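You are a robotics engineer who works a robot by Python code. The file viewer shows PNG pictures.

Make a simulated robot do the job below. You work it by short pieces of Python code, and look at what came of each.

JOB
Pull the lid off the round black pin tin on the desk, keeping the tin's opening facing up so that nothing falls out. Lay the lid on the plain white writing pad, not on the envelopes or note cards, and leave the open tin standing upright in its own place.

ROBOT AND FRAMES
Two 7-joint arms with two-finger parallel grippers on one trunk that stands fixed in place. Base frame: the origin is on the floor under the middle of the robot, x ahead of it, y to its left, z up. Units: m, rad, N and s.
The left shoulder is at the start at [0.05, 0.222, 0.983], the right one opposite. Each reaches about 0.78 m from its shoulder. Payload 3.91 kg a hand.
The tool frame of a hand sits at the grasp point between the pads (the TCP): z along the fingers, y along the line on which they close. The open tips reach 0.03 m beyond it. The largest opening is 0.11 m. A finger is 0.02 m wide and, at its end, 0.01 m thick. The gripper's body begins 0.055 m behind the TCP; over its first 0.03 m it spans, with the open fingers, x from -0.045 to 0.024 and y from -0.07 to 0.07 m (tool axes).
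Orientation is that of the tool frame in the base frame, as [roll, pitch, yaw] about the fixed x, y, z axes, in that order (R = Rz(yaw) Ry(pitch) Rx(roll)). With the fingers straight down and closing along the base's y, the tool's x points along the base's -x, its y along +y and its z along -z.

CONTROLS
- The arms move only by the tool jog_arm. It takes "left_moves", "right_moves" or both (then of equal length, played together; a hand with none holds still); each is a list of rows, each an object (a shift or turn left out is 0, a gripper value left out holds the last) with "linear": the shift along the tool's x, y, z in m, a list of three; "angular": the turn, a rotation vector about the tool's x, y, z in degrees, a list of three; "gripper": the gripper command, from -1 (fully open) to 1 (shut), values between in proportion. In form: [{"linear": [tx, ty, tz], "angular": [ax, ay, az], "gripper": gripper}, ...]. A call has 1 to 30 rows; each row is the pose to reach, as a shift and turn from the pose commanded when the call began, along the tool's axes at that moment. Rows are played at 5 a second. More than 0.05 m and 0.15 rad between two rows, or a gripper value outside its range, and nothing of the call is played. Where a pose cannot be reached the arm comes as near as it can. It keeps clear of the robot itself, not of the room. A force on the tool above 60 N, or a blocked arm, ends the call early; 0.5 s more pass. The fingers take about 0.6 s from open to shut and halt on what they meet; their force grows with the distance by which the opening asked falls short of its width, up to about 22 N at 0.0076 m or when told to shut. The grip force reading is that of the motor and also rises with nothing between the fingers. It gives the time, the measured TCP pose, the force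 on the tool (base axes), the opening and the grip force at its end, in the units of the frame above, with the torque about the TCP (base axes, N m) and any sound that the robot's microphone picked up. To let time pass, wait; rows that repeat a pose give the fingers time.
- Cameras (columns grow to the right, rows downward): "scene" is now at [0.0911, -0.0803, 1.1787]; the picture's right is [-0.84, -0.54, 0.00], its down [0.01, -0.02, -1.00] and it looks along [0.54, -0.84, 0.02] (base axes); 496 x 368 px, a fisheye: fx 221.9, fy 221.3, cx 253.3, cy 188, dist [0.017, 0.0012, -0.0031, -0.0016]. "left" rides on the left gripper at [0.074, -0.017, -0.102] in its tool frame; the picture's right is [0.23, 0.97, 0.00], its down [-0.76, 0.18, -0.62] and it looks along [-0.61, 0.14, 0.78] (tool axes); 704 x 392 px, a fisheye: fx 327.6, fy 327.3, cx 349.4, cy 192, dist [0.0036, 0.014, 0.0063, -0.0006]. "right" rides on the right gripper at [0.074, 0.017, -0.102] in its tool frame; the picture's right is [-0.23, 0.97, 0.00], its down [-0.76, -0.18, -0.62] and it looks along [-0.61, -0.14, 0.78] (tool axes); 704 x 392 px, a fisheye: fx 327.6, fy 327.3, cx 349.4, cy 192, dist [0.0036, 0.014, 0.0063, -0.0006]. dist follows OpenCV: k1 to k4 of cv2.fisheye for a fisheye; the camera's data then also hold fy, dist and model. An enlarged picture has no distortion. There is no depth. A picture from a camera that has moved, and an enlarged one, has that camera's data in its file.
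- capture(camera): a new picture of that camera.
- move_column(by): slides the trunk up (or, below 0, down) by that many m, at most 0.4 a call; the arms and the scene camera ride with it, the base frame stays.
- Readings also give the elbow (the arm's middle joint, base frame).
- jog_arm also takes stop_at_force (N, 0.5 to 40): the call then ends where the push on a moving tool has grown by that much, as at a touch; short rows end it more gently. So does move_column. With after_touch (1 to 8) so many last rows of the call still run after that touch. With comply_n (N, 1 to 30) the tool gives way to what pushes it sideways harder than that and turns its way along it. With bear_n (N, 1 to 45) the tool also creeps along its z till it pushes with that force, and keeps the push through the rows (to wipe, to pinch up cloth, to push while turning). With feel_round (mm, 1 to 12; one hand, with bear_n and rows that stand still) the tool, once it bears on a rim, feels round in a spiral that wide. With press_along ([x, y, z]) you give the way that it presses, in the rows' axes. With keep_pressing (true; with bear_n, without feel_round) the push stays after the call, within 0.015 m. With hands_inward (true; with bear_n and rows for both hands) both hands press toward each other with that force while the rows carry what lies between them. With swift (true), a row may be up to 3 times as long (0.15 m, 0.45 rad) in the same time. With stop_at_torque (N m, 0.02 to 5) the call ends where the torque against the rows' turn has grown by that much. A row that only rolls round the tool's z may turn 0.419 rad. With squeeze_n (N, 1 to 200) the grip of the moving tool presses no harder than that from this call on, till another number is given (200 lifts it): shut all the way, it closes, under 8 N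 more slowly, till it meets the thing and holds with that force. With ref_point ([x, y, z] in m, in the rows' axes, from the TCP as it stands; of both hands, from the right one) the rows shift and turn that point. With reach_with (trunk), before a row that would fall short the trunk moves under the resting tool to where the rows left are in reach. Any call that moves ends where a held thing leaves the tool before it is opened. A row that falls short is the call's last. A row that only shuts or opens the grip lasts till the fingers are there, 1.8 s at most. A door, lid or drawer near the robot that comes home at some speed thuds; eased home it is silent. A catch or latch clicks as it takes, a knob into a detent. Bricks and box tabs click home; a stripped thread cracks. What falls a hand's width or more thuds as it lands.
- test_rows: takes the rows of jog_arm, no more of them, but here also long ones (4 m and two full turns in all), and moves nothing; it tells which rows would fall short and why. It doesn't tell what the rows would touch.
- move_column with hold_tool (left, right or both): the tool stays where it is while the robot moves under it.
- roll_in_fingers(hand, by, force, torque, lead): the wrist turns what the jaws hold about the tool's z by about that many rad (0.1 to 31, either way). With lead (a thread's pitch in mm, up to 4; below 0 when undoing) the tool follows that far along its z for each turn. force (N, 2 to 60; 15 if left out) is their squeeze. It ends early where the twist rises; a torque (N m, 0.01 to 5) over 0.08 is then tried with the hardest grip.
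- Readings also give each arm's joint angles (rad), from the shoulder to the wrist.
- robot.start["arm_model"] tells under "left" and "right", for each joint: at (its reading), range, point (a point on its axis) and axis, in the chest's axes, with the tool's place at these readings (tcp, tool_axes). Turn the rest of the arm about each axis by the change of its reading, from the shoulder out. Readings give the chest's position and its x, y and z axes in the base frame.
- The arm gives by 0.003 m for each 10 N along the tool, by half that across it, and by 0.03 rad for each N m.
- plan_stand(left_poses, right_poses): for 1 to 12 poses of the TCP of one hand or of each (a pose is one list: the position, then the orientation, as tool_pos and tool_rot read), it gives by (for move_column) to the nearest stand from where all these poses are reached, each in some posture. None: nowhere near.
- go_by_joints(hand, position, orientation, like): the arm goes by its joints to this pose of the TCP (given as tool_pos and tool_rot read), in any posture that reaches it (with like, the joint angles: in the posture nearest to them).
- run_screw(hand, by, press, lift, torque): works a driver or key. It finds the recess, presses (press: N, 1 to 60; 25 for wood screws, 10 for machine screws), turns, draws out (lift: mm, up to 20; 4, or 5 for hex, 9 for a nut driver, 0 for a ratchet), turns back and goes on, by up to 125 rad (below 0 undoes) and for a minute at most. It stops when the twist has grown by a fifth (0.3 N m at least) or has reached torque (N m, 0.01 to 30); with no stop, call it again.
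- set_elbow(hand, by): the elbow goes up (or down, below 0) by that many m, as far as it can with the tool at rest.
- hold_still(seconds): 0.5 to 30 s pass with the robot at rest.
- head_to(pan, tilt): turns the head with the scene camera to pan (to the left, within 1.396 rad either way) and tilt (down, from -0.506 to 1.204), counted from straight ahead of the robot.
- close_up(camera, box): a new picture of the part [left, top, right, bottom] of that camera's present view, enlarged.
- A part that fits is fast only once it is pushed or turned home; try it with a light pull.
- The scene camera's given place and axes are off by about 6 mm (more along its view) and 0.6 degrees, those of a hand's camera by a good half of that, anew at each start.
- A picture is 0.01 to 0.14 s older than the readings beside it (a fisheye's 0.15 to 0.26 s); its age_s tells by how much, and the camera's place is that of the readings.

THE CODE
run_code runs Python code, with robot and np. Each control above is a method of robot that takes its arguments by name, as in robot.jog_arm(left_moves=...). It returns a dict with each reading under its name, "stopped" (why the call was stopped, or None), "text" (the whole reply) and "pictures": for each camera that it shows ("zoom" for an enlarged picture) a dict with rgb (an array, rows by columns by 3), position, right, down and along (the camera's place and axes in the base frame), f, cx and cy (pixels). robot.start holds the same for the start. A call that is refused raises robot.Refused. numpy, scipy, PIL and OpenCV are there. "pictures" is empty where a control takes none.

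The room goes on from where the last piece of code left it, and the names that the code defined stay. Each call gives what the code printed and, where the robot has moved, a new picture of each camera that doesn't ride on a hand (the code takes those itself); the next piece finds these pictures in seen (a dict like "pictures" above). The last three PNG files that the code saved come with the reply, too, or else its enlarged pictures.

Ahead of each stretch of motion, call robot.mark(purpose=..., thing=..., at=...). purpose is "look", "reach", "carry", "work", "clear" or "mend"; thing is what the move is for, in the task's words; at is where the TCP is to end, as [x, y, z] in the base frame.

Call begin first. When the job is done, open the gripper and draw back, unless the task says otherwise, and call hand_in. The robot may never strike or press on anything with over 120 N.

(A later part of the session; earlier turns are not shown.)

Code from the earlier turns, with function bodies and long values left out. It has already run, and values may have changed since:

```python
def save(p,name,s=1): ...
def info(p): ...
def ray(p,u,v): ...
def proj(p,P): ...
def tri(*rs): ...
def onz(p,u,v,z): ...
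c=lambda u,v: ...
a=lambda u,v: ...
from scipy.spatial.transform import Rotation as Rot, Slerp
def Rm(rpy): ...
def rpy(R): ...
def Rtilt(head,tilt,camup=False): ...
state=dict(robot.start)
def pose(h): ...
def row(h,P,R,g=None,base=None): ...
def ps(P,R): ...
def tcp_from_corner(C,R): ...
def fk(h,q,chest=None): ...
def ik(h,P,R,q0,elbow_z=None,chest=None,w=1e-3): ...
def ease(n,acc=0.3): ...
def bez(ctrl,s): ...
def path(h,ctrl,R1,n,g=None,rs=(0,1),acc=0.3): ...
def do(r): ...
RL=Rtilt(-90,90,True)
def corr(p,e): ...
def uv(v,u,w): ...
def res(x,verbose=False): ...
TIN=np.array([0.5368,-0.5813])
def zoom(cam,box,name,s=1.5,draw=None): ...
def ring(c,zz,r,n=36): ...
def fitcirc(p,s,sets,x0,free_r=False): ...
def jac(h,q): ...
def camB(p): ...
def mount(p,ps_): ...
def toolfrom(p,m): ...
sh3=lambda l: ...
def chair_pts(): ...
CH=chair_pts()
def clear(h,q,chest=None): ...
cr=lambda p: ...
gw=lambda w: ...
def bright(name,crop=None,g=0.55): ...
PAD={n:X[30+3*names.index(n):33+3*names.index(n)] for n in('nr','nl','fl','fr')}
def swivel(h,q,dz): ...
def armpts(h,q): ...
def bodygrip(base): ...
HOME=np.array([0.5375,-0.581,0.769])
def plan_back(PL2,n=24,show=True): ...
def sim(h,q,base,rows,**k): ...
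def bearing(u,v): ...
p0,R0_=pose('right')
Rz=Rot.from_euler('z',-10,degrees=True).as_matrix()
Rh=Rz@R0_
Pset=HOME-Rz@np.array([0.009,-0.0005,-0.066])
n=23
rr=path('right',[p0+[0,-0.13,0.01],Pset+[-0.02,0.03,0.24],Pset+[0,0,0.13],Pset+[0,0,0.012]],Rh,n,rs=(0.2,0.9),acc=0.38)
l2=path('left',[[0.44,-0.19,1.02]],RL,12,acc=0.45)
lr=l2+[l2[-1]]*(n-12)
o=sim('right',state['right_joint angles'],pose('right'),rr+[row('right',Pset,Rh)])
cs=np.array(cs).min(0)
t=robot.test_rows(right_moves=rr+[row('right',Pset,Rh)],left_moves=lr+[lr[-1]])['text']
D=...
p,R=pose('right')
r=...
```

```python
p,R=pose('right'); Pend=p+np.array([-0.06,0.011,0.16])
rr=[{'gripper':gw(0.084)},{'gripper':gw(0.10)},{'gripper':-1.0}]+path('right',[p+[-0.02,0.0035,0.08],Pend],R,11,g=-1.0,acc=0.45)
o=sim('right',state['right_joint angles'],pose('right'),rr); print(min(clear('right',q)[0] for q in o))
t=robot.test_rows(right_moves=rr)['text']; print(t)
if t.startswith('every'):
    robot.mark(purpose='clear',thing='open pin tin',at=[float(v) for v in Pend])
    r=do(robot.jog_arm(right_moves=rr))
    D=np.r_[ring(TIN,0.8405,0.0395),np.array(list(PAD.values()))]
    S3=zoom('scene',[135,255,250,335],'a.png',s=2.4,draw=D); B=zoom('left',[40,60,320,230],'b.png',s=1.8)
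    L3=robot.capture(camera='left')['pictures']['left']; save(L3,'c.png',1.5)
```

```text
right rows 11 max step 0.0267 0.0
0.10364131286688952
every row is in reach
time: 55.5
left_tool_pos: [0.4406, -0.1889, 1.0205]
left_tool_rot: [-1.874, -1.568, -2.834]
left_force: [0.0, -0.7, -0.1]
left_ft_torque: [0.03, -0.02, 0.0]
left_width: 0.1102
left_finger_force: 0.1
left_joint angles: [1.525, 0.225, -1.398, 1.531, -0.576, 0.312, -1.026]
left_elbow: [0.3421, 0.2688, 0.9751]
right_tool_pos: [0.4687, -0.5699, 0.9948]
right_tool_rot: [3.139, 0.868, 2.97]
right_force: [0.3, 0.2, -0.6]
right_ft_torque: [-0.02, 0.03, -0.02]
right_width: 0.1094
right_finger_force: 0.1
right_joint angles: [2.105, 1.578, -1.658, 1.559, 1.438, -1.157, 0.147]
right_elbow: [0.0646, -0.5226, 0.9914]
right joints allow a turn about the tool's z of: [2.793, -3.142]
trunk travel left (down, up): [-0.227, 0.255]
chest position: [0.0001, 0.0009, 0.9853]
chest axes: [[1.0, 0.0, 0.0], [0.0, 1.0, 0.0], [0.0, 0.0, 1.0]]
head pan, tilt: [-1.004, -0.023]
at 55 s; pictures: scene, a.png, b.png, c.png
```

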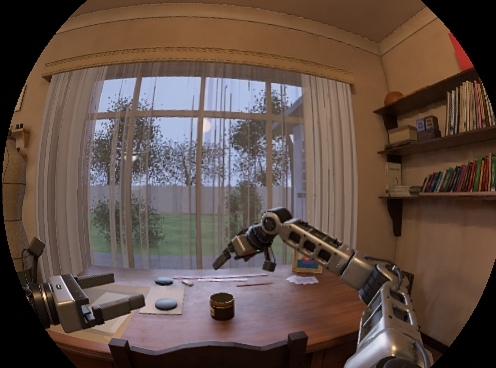

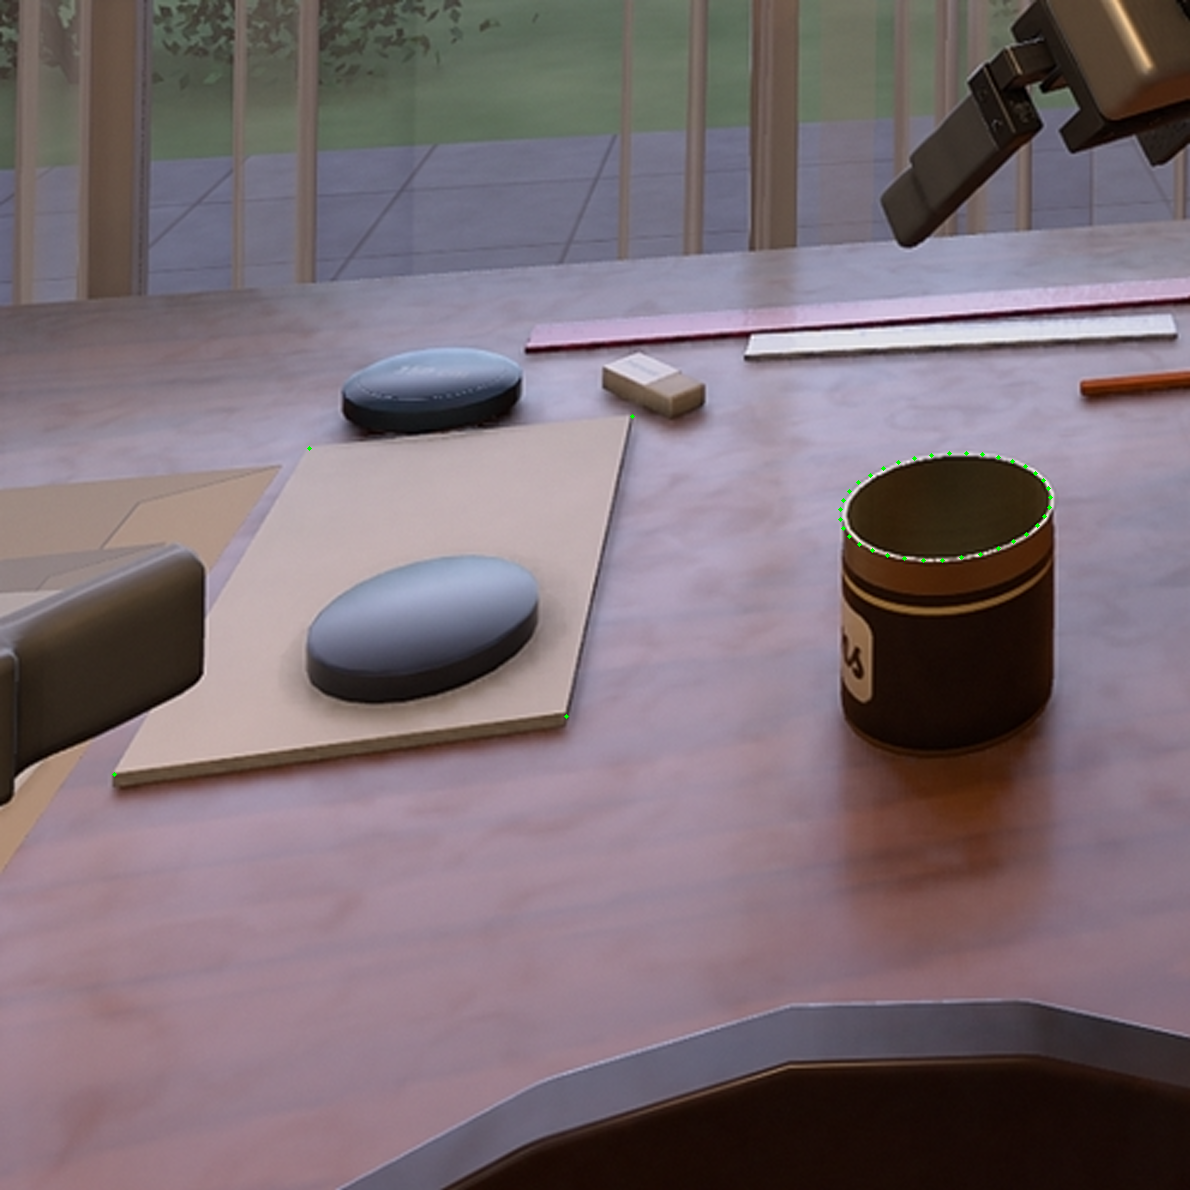

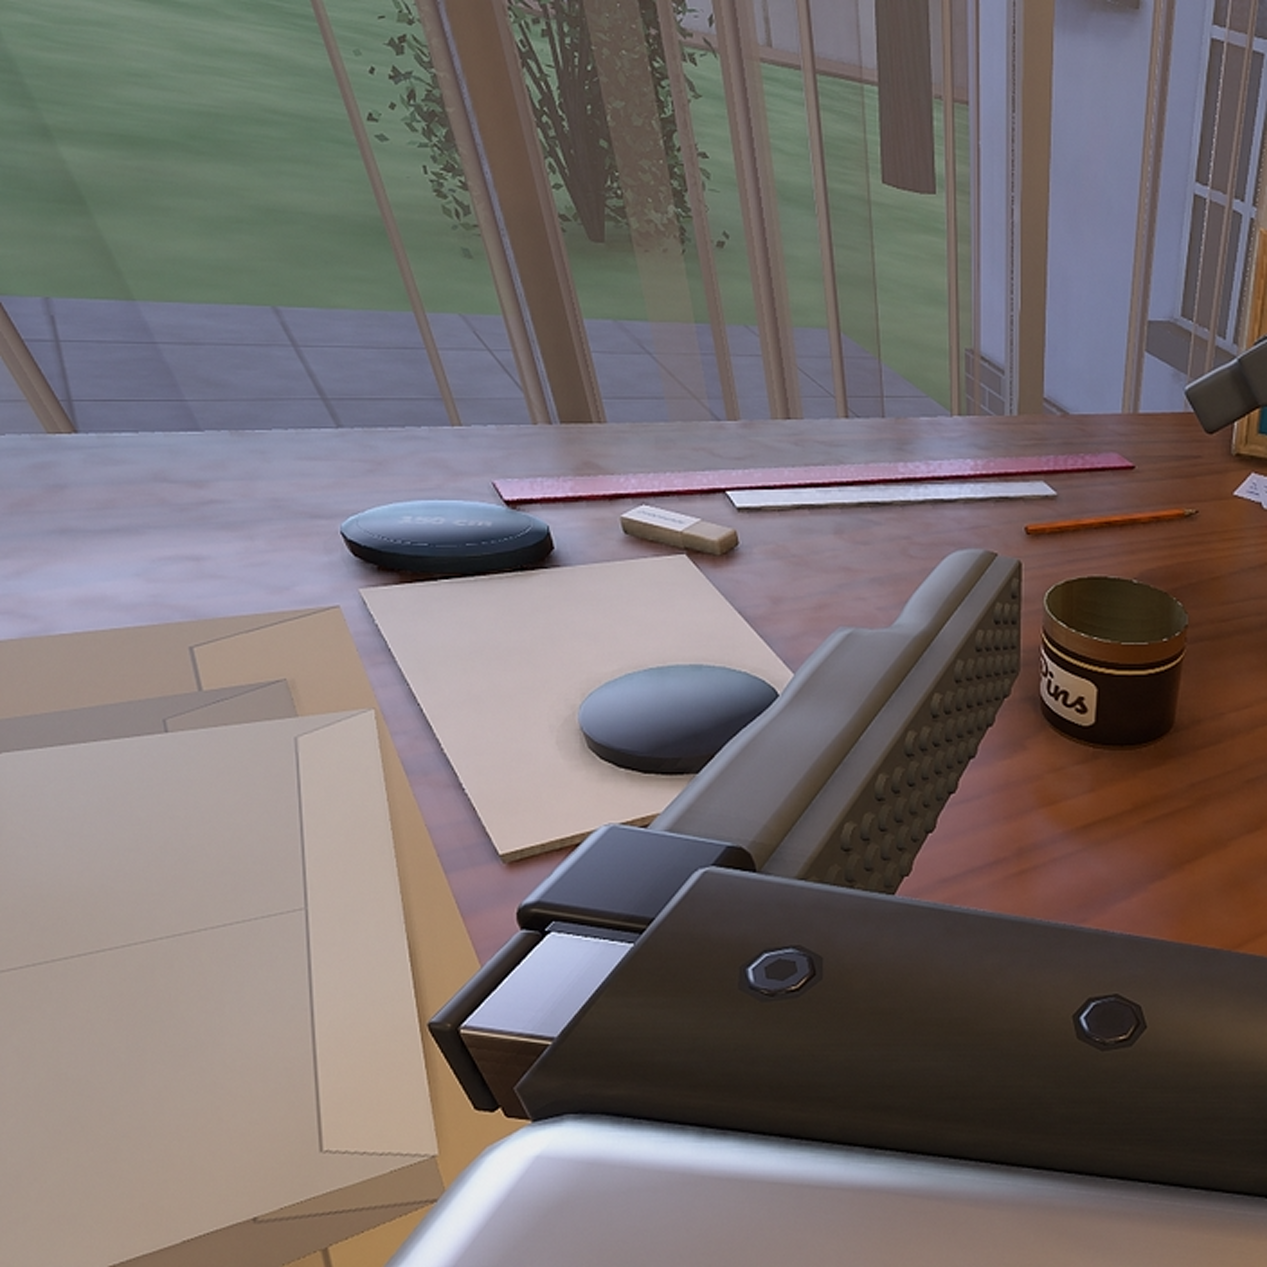

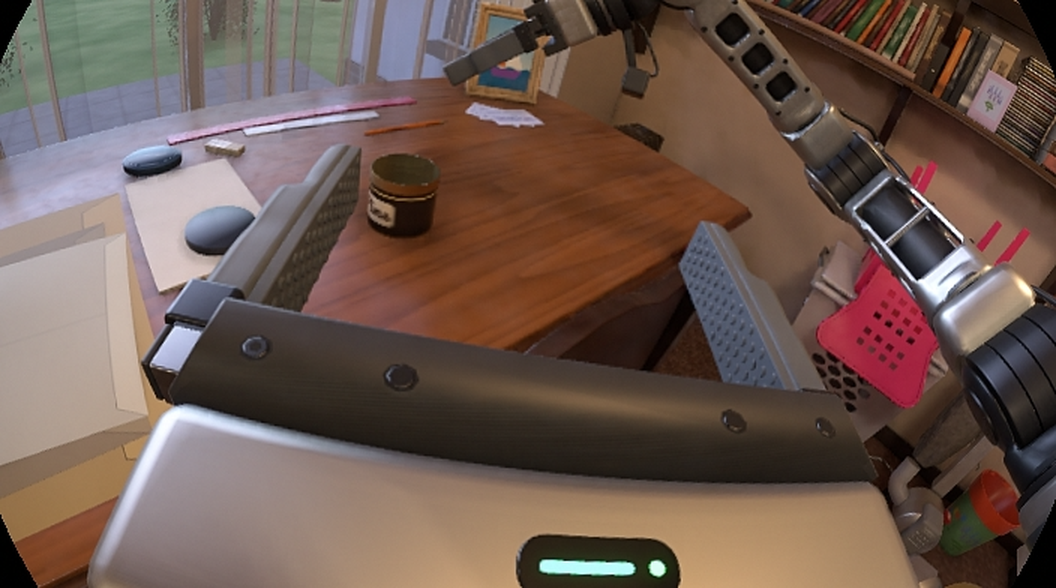

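Request:
hand_in()

```text
Handed in.
```

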